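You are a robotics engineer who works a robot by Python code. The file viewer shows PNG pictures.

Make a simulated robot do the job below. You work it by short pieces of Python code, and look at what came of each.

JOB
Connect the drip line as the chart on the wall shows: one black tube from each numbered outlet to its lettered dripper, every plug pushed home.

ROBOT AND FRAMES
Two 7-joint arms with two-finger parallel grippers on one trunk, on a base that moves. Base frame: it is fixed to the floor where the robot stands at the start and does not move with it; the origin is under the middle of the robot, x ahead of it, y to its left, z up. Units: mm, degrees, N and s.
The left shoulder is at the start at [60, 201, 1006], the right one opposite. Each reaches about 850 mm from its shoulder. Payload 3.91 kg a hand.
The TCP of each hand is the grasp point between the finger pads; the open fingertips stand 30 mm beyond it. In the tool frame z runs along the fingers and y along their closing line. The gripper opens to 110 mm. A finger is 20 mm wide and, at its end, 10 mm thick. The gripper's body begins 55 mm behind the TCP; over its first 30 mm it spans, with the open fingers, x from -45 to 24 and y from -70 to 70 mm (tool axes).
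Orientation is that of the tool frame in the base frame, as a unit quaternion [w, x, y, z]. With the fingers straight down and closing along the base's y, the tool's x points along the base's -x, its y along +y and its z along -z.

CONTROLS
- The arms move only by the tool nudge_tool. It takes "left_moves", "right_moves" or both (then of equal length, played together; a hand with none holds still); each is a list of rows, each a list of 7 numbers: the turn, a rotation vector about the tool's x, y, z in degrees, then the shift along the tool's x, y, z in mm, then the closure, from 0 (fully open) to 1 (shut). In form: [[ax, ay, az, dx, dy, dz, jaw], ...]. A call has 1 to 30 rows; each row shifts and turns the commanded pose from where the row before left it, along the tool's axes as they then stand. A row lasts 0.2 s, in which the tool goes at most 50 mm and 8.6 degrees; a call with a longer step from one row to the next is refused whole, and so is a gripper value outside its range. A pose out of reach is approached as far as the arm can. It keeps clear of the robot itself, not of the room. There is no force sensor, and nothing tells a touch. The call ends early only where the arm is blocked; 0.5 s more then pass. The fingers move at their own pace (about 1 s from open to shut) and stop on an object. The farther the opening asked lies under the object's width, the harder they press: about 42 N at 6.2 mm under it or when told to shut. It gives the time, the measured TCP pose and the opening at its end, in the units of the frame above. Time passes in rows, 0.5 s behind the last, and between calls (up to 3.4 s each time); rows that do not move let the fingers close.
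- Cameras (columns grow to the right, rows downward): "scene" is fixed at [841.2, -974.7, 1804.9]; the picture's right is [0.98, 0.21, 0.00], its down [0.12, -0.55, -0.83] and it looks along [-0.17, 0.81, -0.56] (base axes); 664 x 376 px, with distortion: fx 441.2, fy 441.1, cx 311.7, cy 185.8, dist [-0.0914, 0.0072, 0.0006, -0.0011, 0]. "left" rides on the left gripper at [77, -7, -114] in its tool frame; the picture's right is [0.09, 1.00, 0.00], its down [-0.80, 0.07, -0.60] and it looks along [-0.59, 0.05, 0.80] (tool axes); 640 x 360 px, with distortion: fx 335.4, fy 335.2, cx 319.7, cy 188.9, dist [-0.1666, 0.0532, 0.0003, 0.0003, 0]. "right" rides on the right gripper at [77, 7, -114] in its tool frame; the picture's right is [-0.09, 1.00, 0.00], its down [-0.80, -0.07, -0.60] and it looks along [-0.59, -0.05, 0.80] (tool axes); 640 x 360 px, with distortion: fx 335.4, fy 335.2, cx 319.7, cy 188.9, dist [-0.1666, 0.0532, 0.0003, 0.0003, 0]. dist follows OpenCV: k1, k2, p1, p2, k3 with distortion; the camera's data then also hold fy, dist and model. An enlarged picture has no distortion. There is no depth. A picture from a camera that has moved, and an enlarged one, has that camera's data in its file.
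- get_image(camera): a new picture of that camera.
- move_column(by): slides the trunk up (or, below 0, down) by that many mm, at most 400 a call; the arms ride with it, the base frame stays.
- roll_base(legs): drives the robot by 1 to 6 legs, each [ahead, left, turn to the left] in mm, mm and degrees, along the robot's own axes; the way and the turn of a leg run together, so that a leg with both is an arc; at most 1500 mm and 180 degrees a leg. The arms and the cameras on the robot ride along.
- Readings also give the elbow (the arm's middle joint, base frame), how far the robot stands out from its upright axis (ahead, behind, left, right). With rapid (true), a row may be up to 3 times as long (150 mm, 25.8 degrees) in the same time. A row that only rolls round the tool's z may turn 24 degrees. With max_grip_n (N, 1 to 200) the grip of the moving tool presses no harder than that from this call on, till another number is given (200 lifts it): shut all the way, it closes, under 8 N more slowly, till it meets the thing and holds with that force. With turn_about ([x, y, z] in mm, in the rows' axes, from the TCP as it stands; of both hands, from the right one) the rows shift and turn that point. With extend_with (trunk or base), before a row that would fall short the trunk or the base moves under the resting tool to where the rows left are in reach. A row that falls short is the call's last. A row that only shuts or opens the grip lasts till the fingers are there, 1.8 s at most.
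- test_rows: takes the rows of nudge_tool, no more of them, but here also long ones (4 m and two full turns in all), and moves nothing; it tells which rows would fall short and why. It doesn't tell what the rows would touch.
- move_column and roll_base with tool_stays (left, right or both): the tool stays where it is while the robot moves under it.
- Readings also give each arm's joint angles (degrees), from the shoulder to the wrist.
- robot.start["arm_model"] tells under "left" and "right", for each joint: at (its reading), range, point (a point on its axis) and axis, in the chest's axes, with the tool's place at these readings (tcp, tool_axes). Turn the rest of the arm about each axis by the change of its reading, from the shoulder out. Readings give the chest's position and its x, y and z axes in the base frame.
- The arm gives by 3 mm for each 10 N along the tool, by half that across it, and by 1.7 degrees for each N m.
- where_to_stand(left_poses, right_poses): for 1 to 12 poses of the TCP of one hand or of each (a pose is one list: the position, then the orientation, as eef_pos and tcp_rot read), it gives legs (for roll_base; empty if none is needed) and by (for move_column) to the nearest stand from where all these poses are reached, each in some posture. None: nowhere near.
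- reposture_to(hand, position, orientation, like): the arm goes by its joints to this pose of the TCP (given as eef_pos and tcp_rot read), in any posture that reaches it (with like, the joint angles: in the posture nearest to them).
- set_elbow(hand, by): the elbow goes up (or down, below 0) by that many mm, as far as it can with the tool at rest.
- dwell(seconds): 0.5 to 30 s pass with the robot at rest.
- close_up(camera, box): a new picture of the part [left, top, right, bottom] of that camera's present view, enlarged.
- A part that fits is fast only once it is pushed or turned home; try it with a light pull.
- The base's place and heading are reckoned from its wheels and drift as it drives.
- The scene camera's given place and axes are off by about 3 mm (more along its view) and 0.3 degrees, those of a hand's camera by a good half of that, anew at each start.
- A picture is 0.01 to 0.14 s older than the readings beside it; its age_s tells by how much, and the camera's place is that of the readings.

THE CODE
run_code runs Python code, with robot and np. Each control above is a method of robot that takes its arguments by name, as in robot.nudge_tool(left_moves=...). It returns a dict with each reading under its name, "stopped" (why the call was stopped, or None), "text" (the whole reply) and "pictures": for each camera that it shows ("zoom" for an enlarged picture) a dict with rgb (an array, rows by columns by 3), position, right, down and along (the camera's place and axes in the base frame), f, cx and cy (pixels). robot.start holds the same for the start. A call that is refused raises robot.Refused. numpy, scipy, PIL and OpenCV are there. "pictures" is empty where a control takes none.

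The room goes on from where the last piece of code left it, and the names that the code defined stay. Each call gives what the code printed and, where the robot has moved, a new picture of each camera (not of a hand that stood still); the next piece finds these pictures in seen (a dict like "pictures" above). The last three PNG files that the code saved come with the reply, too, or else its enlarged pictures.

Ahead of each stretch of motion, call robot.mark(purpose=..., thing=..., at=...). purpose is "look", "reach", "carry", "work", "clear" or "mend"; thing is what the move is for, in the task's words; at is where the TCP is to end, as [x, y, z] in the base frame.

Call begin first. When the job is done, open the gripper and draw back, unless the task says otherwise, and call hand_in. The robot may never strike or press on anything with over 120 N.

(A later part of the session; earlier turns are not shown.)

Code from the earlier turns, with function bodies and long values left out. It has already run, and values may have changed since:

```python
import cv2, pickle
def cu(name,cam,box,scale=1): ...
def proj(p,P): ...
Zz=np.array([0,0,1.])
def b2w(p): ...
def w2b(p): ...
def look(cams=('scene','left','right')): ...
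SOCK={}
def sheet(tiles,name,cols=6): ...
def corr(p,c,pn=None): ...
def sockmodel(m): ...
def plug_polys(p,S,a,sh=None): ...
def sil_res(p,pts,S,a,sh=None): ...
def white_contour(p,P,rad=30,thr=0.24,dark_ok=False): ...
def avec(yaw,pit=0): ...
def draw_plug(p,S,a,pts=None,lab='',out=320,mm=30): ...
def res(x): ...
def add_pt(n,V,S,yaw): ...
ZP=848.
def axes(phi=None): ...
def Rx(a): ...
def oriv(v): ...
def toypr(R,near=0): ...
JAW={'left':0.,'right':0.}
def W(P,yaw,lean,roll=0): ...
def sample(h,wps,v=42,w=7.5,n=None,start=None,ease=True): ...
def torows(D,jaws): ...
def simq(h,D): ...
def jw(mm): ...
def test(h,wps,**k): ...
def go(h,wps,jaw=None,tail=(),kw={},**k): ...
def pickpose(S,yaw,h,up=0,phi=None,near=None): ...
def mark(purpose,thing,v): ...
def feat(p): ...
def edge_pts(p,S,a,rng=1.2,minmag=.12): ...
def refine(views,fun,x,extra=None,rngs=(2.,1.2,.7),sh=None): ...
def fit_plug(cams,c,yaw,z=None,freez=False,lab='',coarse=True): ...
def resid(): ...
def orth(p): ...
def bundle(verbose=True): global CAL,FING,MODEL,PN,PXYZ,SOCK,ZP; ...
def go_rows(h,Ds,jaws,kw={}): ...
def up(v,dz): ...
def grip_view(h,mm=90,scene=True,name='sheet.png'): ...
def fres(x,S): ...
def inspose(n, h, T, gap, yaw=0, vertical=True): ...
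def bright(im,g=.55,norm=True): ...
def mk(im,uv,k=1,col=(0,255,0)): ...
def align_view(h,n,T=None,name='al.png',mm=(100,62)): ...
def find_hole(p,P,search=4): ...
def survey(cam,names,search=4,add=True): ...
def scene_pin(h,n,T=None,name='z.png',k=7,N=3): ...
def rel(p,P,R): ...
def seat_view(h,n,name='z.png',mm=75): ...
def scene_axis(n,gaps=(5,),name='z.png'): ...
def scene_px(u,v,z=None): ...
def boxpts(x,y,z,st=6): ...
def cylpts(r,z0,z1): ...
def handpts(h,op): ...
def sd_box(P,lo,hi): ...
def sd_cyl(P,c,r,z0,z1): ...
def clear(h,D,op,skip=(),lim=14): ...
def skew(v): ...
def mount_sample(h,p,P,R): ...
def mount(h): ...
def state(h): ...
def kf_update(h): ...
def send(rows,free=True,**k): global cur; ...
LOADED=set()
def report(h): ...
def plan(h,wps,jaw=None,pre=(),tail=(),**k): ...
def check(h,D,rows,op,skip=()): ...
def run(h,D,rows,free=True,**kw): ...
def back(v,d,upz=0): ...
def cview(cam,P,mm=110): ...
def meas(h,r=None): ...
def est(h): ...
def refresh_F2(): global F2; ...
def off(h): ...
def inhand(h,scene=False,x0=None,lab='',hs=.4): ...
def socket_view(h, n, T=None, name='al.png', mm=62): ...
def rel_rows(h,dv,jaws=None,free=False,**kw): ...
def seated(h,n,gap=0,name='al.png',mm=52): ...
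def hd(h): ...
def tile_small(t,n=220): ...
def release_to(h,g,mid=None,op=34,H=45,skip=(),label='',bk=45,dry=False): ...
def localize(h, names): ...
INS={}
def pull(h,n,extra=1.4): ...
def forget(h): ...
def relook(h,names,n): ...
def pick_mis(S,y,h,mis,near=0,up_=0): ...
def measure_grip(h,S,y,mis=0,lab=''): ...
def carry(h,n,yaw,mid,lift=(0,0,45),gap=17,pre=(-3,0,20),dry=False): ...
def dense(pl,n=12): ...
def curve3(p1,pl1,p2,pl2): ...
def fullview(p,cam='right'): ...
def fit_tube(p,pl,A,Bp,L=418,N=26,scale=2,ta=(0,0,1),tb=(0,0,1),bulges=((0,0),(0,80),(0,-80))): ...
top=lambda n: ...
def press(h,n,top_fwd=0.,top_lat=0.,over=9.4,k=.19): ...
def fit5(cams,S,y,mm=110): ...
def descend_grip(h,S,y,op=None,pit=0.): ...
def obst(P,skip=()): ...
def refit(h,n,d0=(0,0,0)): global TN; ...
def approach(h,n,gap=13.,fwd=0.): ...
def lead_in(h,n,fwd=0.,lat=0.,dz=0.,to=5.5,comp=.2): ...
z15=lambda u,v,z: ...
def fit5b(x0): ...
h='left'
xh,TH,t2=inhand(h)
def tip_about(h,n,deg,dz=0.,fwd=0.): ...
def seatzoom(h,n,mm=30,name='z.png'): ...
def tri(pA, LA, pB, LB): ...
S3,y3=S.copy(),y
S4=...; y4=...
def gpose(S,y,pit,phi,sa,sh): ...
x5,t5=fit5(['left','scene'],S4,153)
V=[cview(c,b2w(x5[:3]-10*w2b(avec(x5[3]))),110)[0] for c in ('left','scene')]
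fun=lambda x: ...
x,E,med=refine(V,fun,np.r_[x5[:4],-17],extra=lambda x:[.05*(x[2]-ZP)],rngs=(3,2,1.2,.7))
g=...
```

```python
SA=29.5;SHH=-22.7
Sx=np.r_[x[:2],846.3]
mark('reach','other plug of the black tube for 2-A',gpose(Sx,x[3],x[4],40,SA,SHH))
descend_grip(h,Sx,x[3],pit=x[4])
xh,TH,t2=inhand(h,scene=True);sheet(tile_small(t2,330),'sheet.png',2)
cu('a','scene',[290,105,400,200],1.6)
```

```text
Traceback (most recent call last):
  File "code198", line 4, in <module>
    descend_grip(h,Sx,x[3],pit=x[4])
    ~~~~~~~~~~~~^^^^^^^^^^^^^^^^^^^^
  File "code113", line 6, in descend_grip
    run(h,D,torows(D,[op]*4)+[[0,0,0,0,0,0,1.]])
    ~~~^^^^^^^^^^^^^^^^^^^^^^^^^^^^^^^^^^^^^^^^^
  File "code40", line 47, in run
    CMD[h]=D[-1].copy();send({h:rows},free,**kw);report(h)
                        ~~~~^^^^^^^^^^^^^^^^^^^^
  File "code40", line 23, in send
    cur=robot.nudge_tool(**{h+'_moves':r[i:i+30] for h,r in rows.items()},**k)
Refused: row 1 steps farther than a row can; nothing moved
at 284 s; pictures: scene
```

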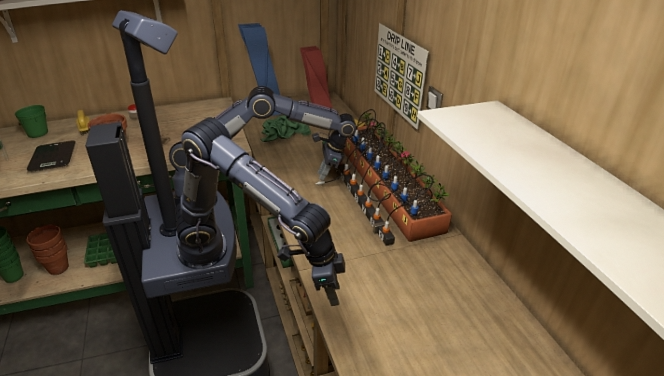

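```python
g=gpose(Sx,x[3],x[4],40,SA,SHH)+off(h);s0=state(h);H=s0[2]-g[2]
D=np.array([s0]+[np.r_[s0[:2]+(g[:2]-s0[:2])*f,g[2]+z,s0[3:]+(g[3:]-s0[3:])*f] for z,f in zip((H*.8,H*.55,H*.3,3,0),(.35,.75,1,1,1))])
mark('reach','other plug of the black tube for 2-A',g)
run(h,D,torows(D,[JAW[h]]*5)+[[0,0,0,0,0,0,1.]])
xh,TH,t2=inhand(h,scene=True);sheet(tile_small(t2,330),'sheet.png',2)
cu('a','scene',[290,105,400,200],1.6)
```

```text
left t 285.7 est [714.6   99.66 877.54 -29.69 -21.17  -0.01] read-est [-0.18 -0.42  0.66 -0.09 -0.14  0.  ] open 10.9 q [-24.  62. -18.  57.  -9.  87. -13.]
left in hand a,h,y,pitch,yaw [ 30.15 -23.77  -0.23   1.8   -0.43] med 0.07
a {'position': array([ 841.2, -974.7, 1804.9]), 'right': array([0.98, 0.21, 0.  ]), 'down': array([ 0.12, -0.55, -0.83]), 'along': array([-0.17,  0.81, -0.56]), 'f': 1736.5, 'cx': 199.4, 'cy': 320.5, 'age_s': 0.019} (377, 664, 3)
at 286 s; pictures: scene, left, sheet.png, a.png
```

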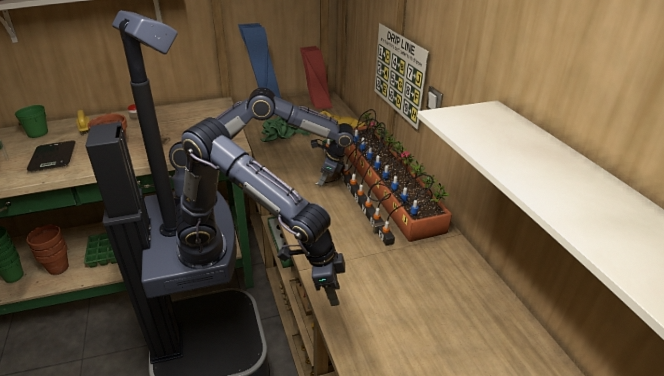

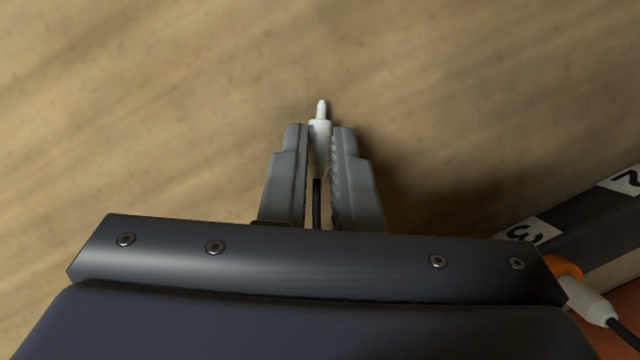

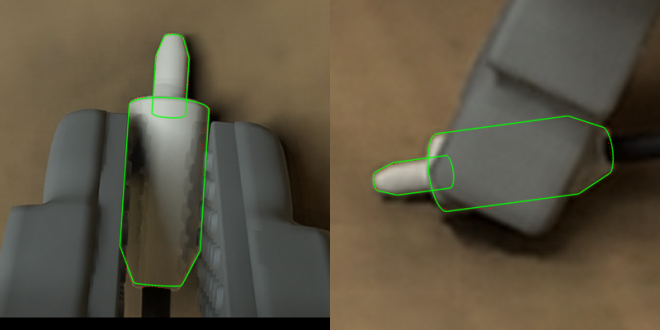

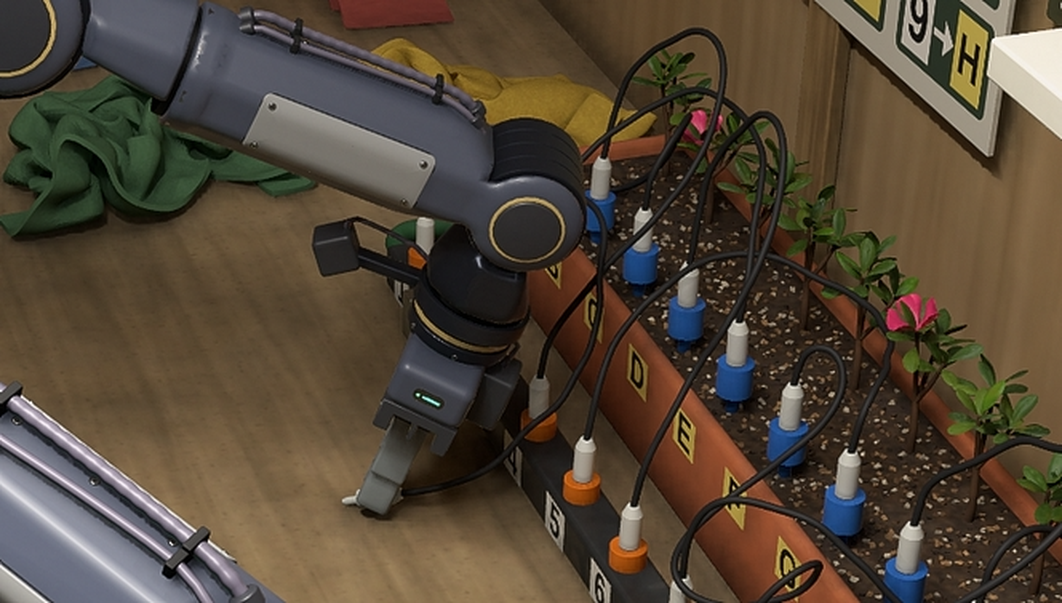

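```python
TN=(TH[0],axes()[0]);s0=state(h)
hv=inspose('A',h,TN,17,yaw=-26)
wps=[W([692,108,935],-29,-17),W([668,200,1060],-20,8),W([725,345,1110],-18,32),W([835,368,1062],-24,46),W(hv[:3]+[-6,3,18],-26,49.5),hv]
D,rows=plan(h,wps,v=40)
clear(h,[up(hv,-17),up(hv,-20)],26,'A',lim=35)
if check(h,D,rows,11):
    mark('carry','plug of the black tube to dripper A',up(hv,-17));run(h,D,rows)
    cu('a','scene',[280,80,400,190],1.6)
```

```text
clear {('fing', 'planter'): (26.0, 1), ('fing', 'sA'): (3.7, 1), ('fing', 'arch1C'): (3.7, 1), ('rail', 'arch1C'): (19.7, 1)}
clear {}
17 rows; every row is in reach | q min [-28.  14. -24.  56. -10.  44. -70.] max [ 13.  59.  -9.  84.  35.  87. -11.] step 8.0
left t 289.6 est [884.21 345.35 994.81 -26.01  49.95  -0.07] read-est [-0.48 -0.32 -0.81 -0.07 -0.16 -0.17] open 10.8 q [ 14.  44.  -7.  57.  34.  43. -69.]
a {'position': array([ 841.2, -974.7, 1804.9]), 'right': array([0.98, 0.21, 0.  ]), 'down': array([ 0.12, -0.55, -0.83]), 'along': array([-0.17,  0.81, -0.56]), 'f': 1496.2, 'cx': 234.6, 'cy': 362.3, 'age_s': 0.032} (377, 664, 3)
at 290 s; pictures: scene, left, a.png
```

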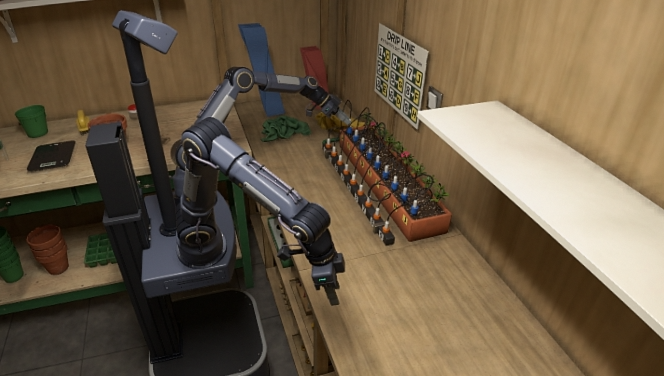

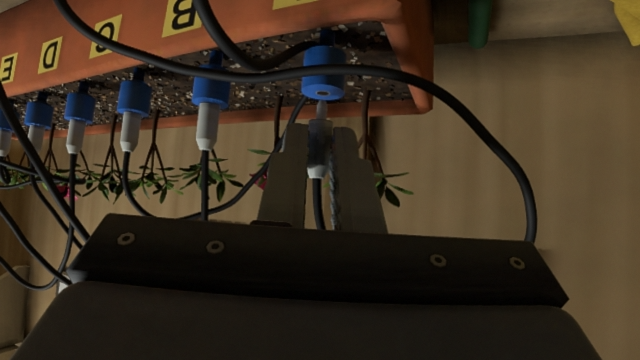

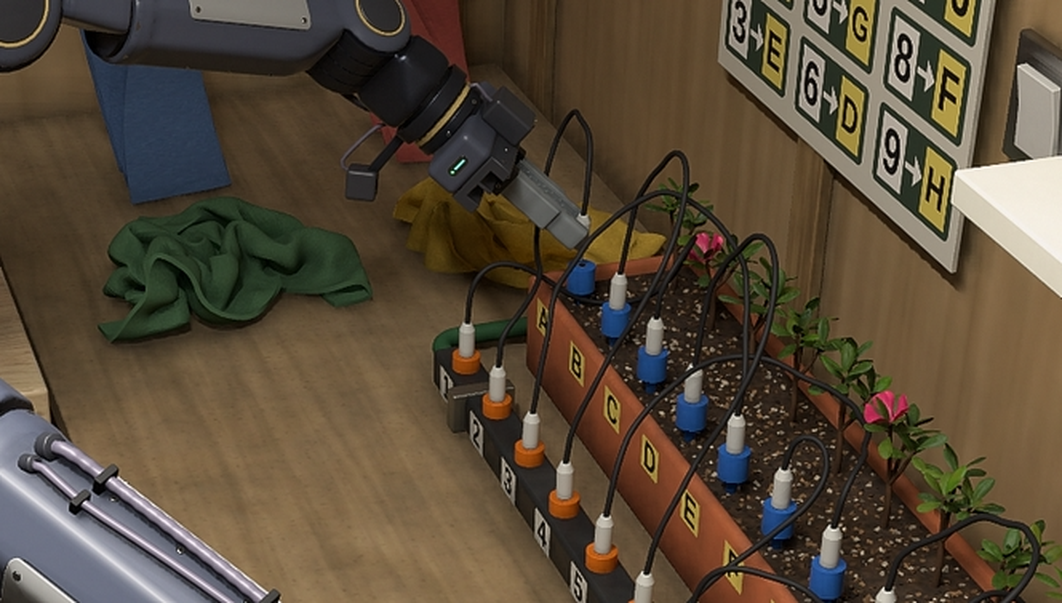

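```python
tl=relook(h,['A'],'A')
```

```text
left A off mm [-0.34  1.21] 0.93
pose fix [-0.2   0.09 -0.67 -0.    0.07  0.01] model [814.16  37.16 884.5    0.02   0.     0.72  74.02  95.15   0.31  63.76]
shoulder-socket [-0.31  0.2  15.4 ] tip [-0.34  0.2   4.4 ] 11.3 px/mm
at 290 s; pictures: al.png
```

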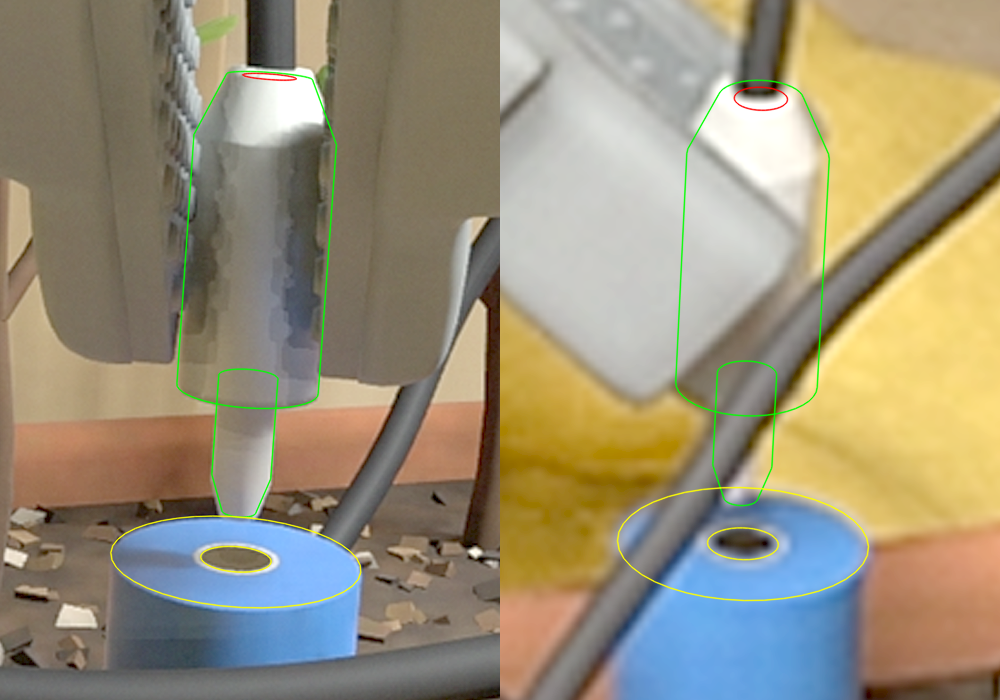

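```python
lead_in(h,'A',fwd=0.3)
```

```text
left t 290.5 est [884.43 345.19 984.91 -26.01  49.95  -0.07] read-est [ 0.43  0.25  2.69 -0.02  0.1  -0.07] open 10.5 q [ 14.  44.  -6.  58.  34.  42. -70.]
at 291 s; pictures: scene, left, al.png
```

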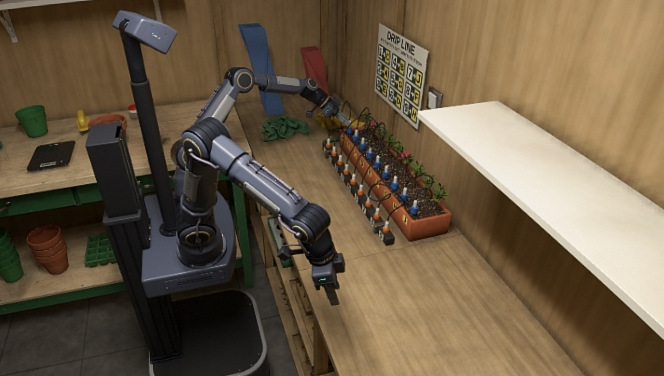

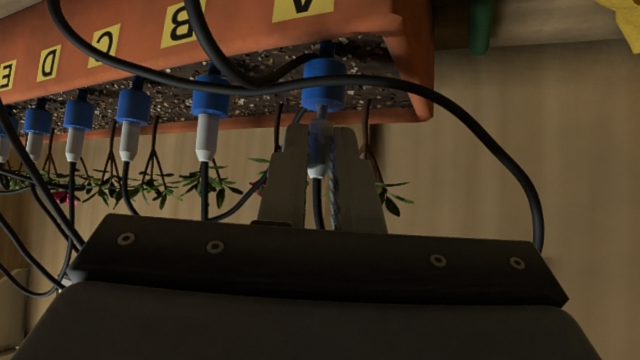

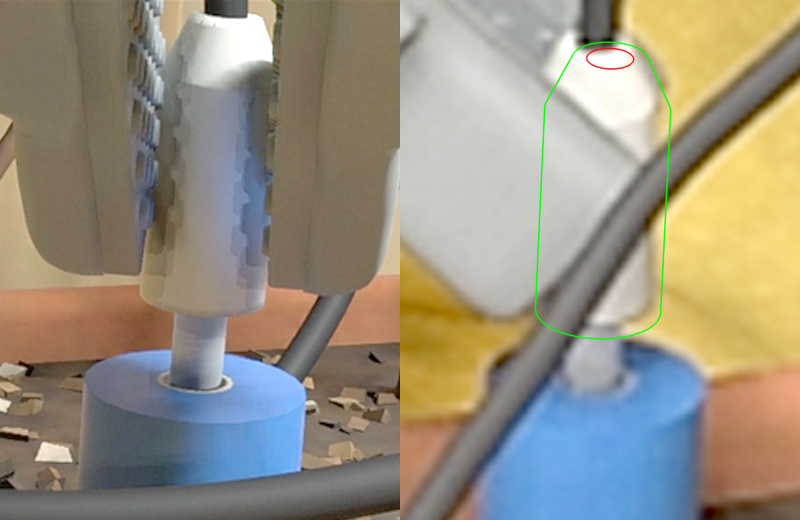

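```python
INS[h]['gap']+=0.6
press(h,'A',top_fwd=-0.5)
```

```text
left t 291.6 est [886.06 344.4  969.41 -26.01  49.95  -0.07] read-est [-1.58  1.59  8.39  0.13  0.51 -0.02] open 10.6 q [ 15.  45.  -5.  58.  35.  41. -72.]
at 292 s; pictures: scene, left, al.png
```

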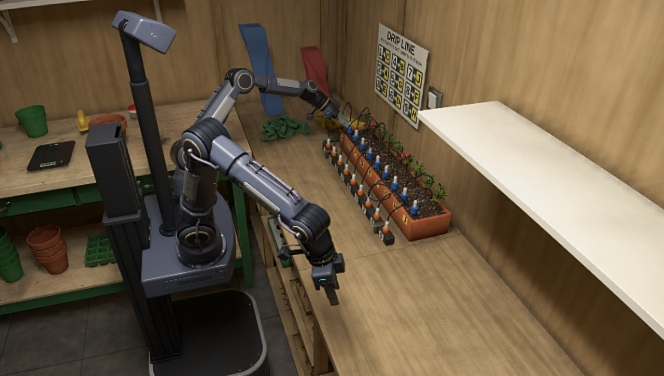

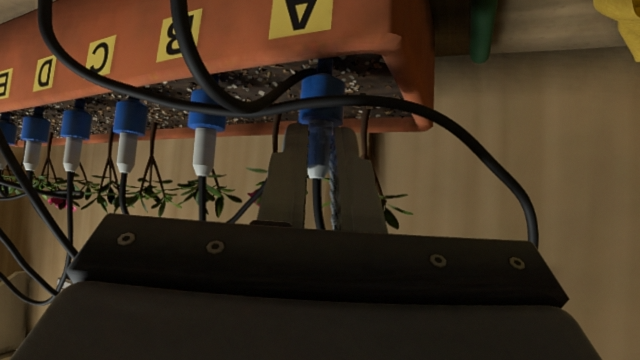

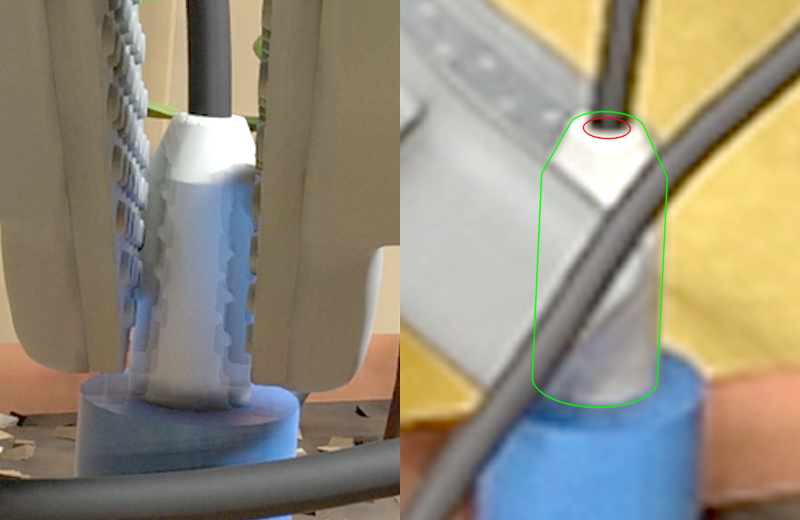

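```python
pull(h,'A',extra=2.2)
```

```text
left t 292.4 est [884.19 345.31 981.01 -26.01  49.95  -0.07] read-est [ 0.69  0.58 -2.81  0.04 -0.26 -0.21] open 10.6 q [ 15.  45.  -6.  58.  34.  42. -70.]
at 292 s; pictures: scene, pull.png
```

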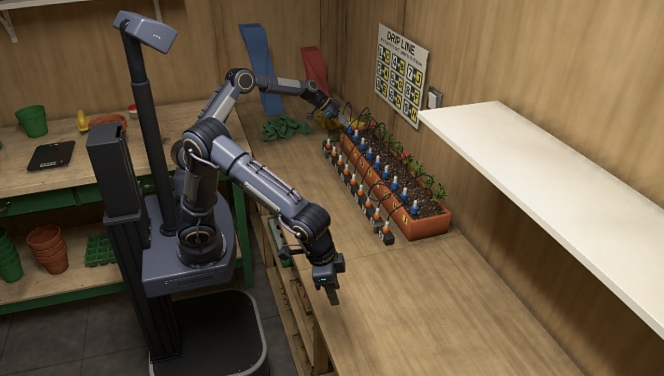

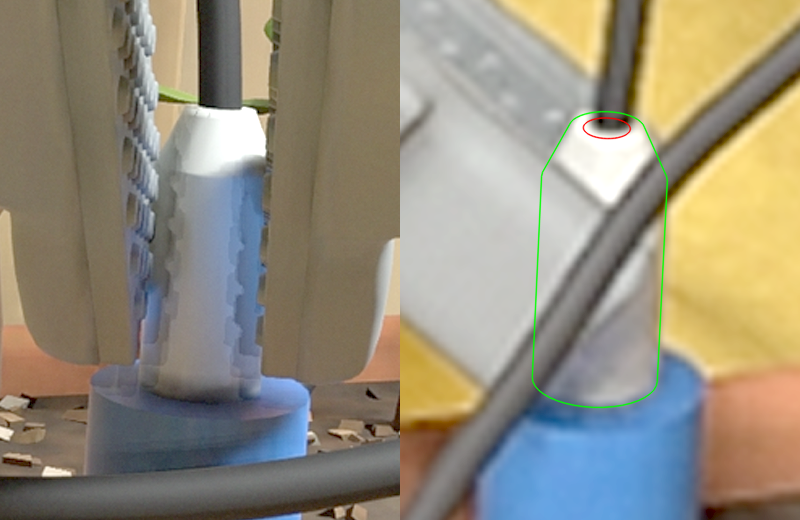

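```python
s0=state(h)
wps=[back(s0,60,14),W([720,400,1020],-30,48),W([630,390,1035],-34,46)]
D,rows=plan(h,wps,jaw=lambda n:[jw(26)]*3+[jw(60)]+[0.]*(n-4),pre=[jw(26)],v=36)
if check(h,D,rows,30,skip='A'):
    LOADED.discard(h);mark('clear','plug in dripper A',wps[-1]);run(h,D,rows)
```

```text
clear {}
11 rows; every row is in reach | q min [ 15.   7.  -7.  58.  33.  43. -93.] max [ 30.  42.  -5.  98.  38.  54. -69.] step 6.0
left t 295.4 est [ 629.53  389.44 1035.41  -34.     46.      0.08] read-est [-0.86 -0.94  0.79 -0.12  0.08  0.19] open 110.0 q [ 29.   7.  -7.  98.  36.  54. -93.]
at 295 s; pictures: scene, left
```

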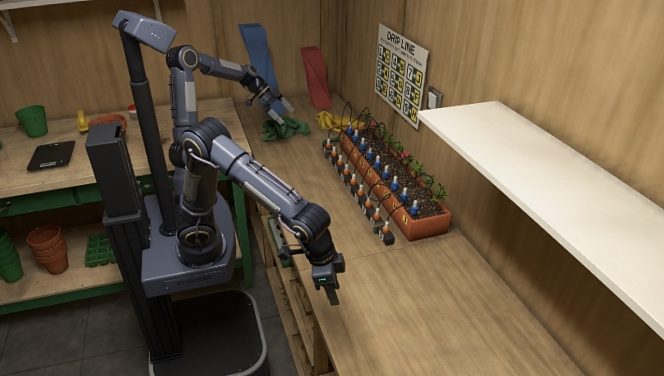

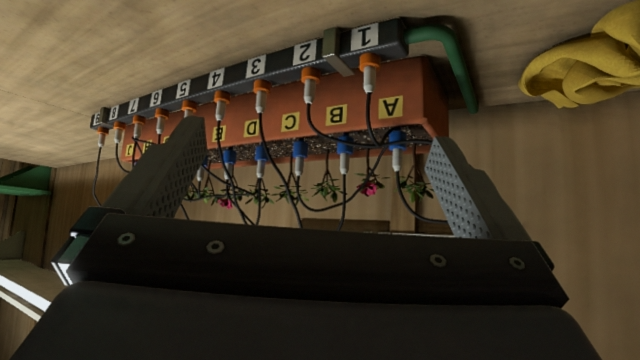

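```python
look()
ims=[]
for n in list('123456789')+list('ABCDEFGHJ'):
    S=SOCK[n];C=S+[0,0,10];mm=56
    p=cview('scene',C,mm*1.9)[0];c=proj(p,C);sc=p['f']/np.linalg.norm(C-p['position']);k=330/(mm*sc)
    M=np.array([[k,0,90-k*c[0]],[0,k,165-k*c[1]]]);im=bright(cv2.warpAffine(p['rgb'],M,(180,330),flags=cv2.INTER_CUBIC),.7)
    tr=lambda q:((q*k+M[:,2])*16).astype(np.int32)
    cv2.polylines(im,[tr(plug_polys(p,S,-Zz)[1][0])],True,(0,255,0),1,cv2.LINE_AA,4)
    cv2.putText(im,n,(5,22),0,.8,(255,255,0),2);ims.append(im)
sheet(ims,'all.png',9)
cu('a','scene',[310,90,460,250],2.2)
cu('b','scene',[360,15,450,135],1.5)
```

```text
a {'position': array([ 841.2, -974.7, 1804.9]), 'right': array([0.98, 0.21, 0.  ]), 'down': array([ 0.12, -0.55, -0.83]), 'along': array([-0.17,  0.81, -0.56]), 'f': 1023.1, 'cx': 159.0, 'cy': 225.8, 'age_s': 0.044} (377, 664, 3)
b {'position': array([ 841.2, -974.7, 1804.9]), 'right': array([0.98, 0.21, 0.  ]), 'down': array([ 0.12, -0.55, -0.83]), 'along': array([-0.17,  0.81, -0.56]), 'f': 1338.1, 'cx': 43.2, 'cy': 531.3, 'age_s': 0.044} (377, 664, 3)
at 295 s; pictures: all.png, a.png, b.png
```

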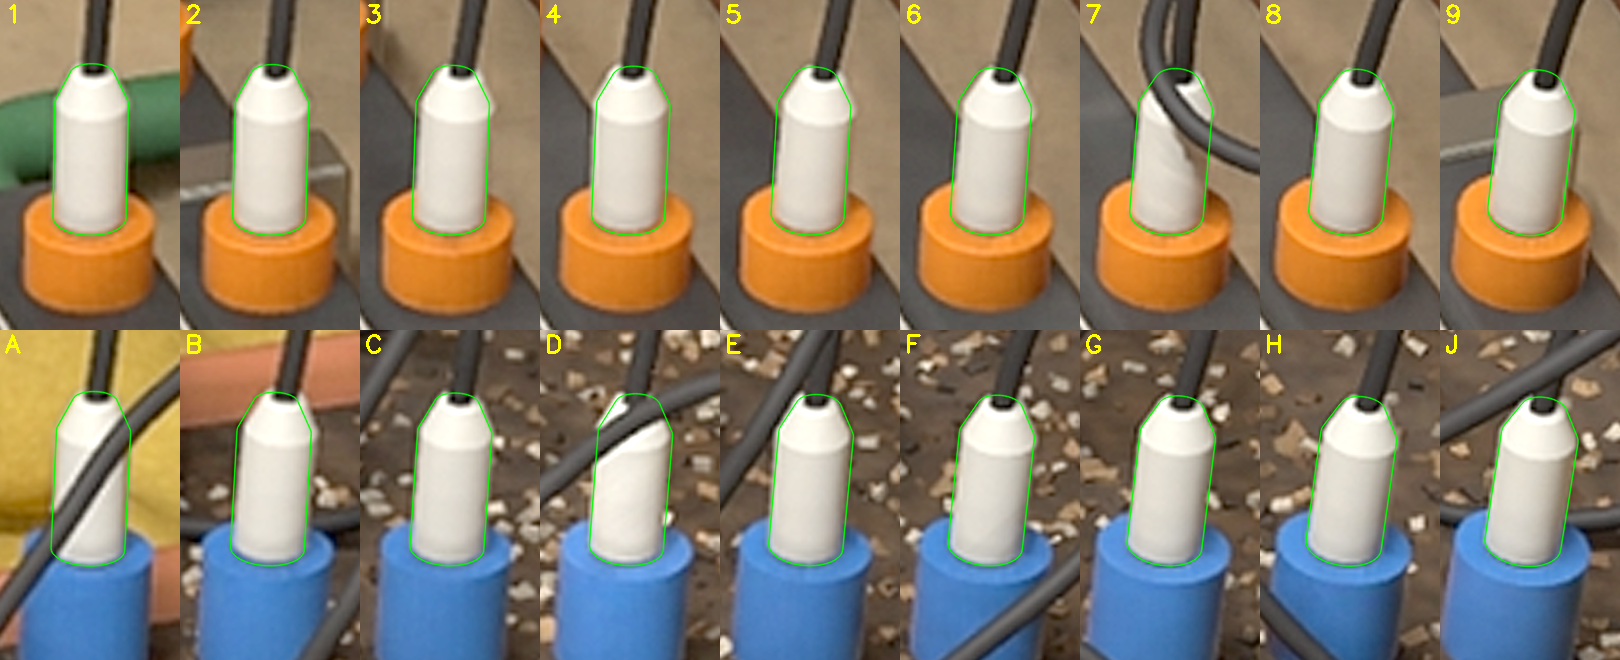

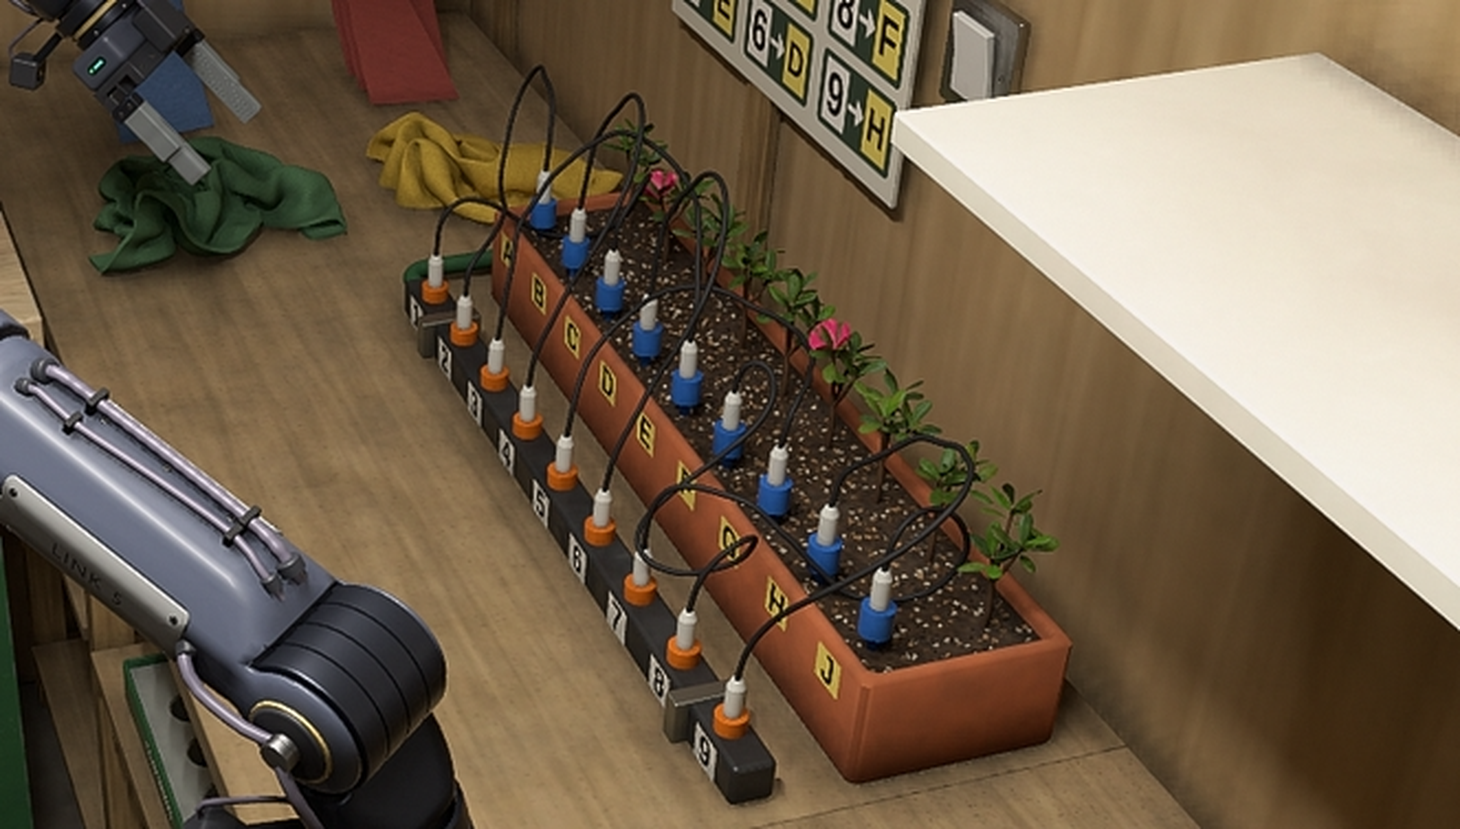

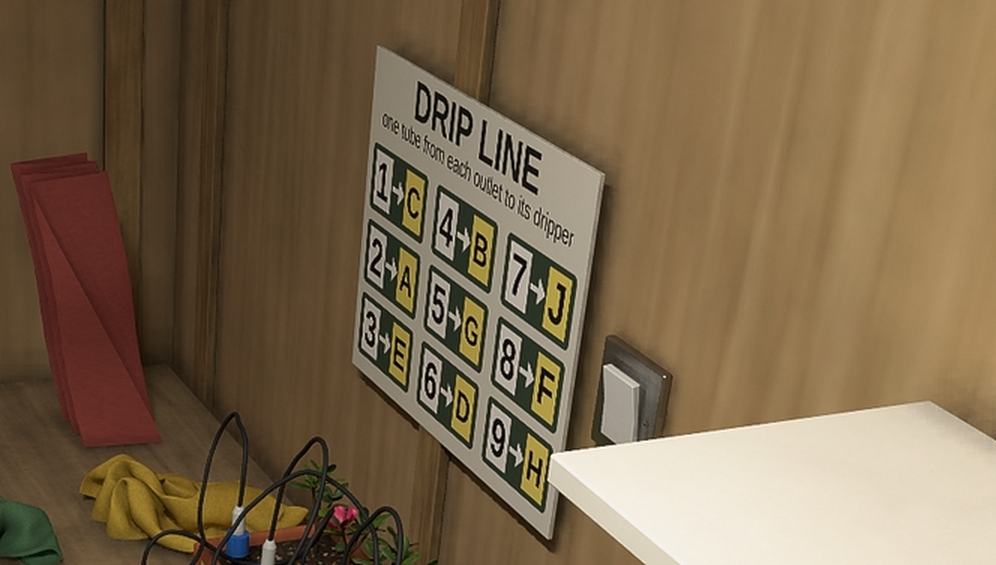

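```python
mark('clear','right hand',state('right'))
r=robot.nudge_tool(right_moves=[[0,0,0,0,0,0,0.]]);print(r['stopped'],{k:v for k,v in r.items() if 'open' in k or 'width' in k})
```

```text
None {'left_opening': 110.0, 'right_opening': 109.9}
at 297 s; pictures: scene, right
```

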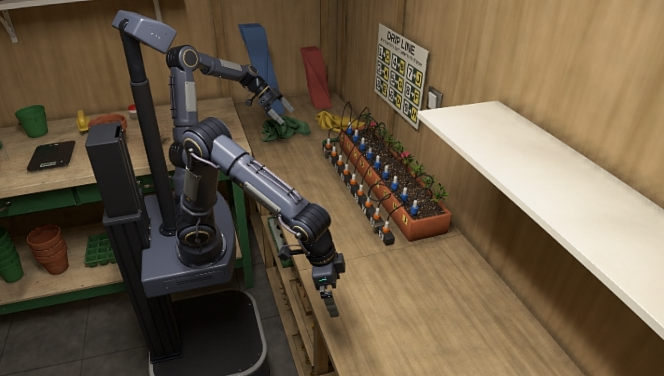

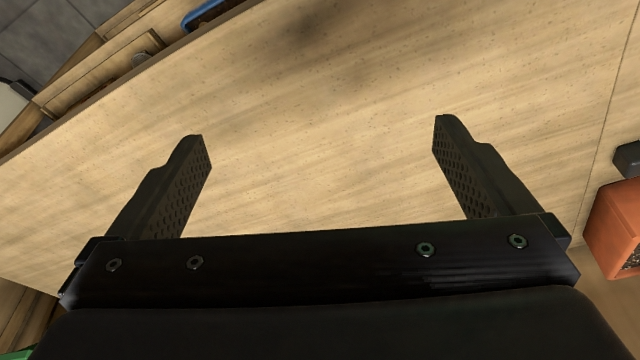

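Request:
hand_in()

```text
Handed in.
```

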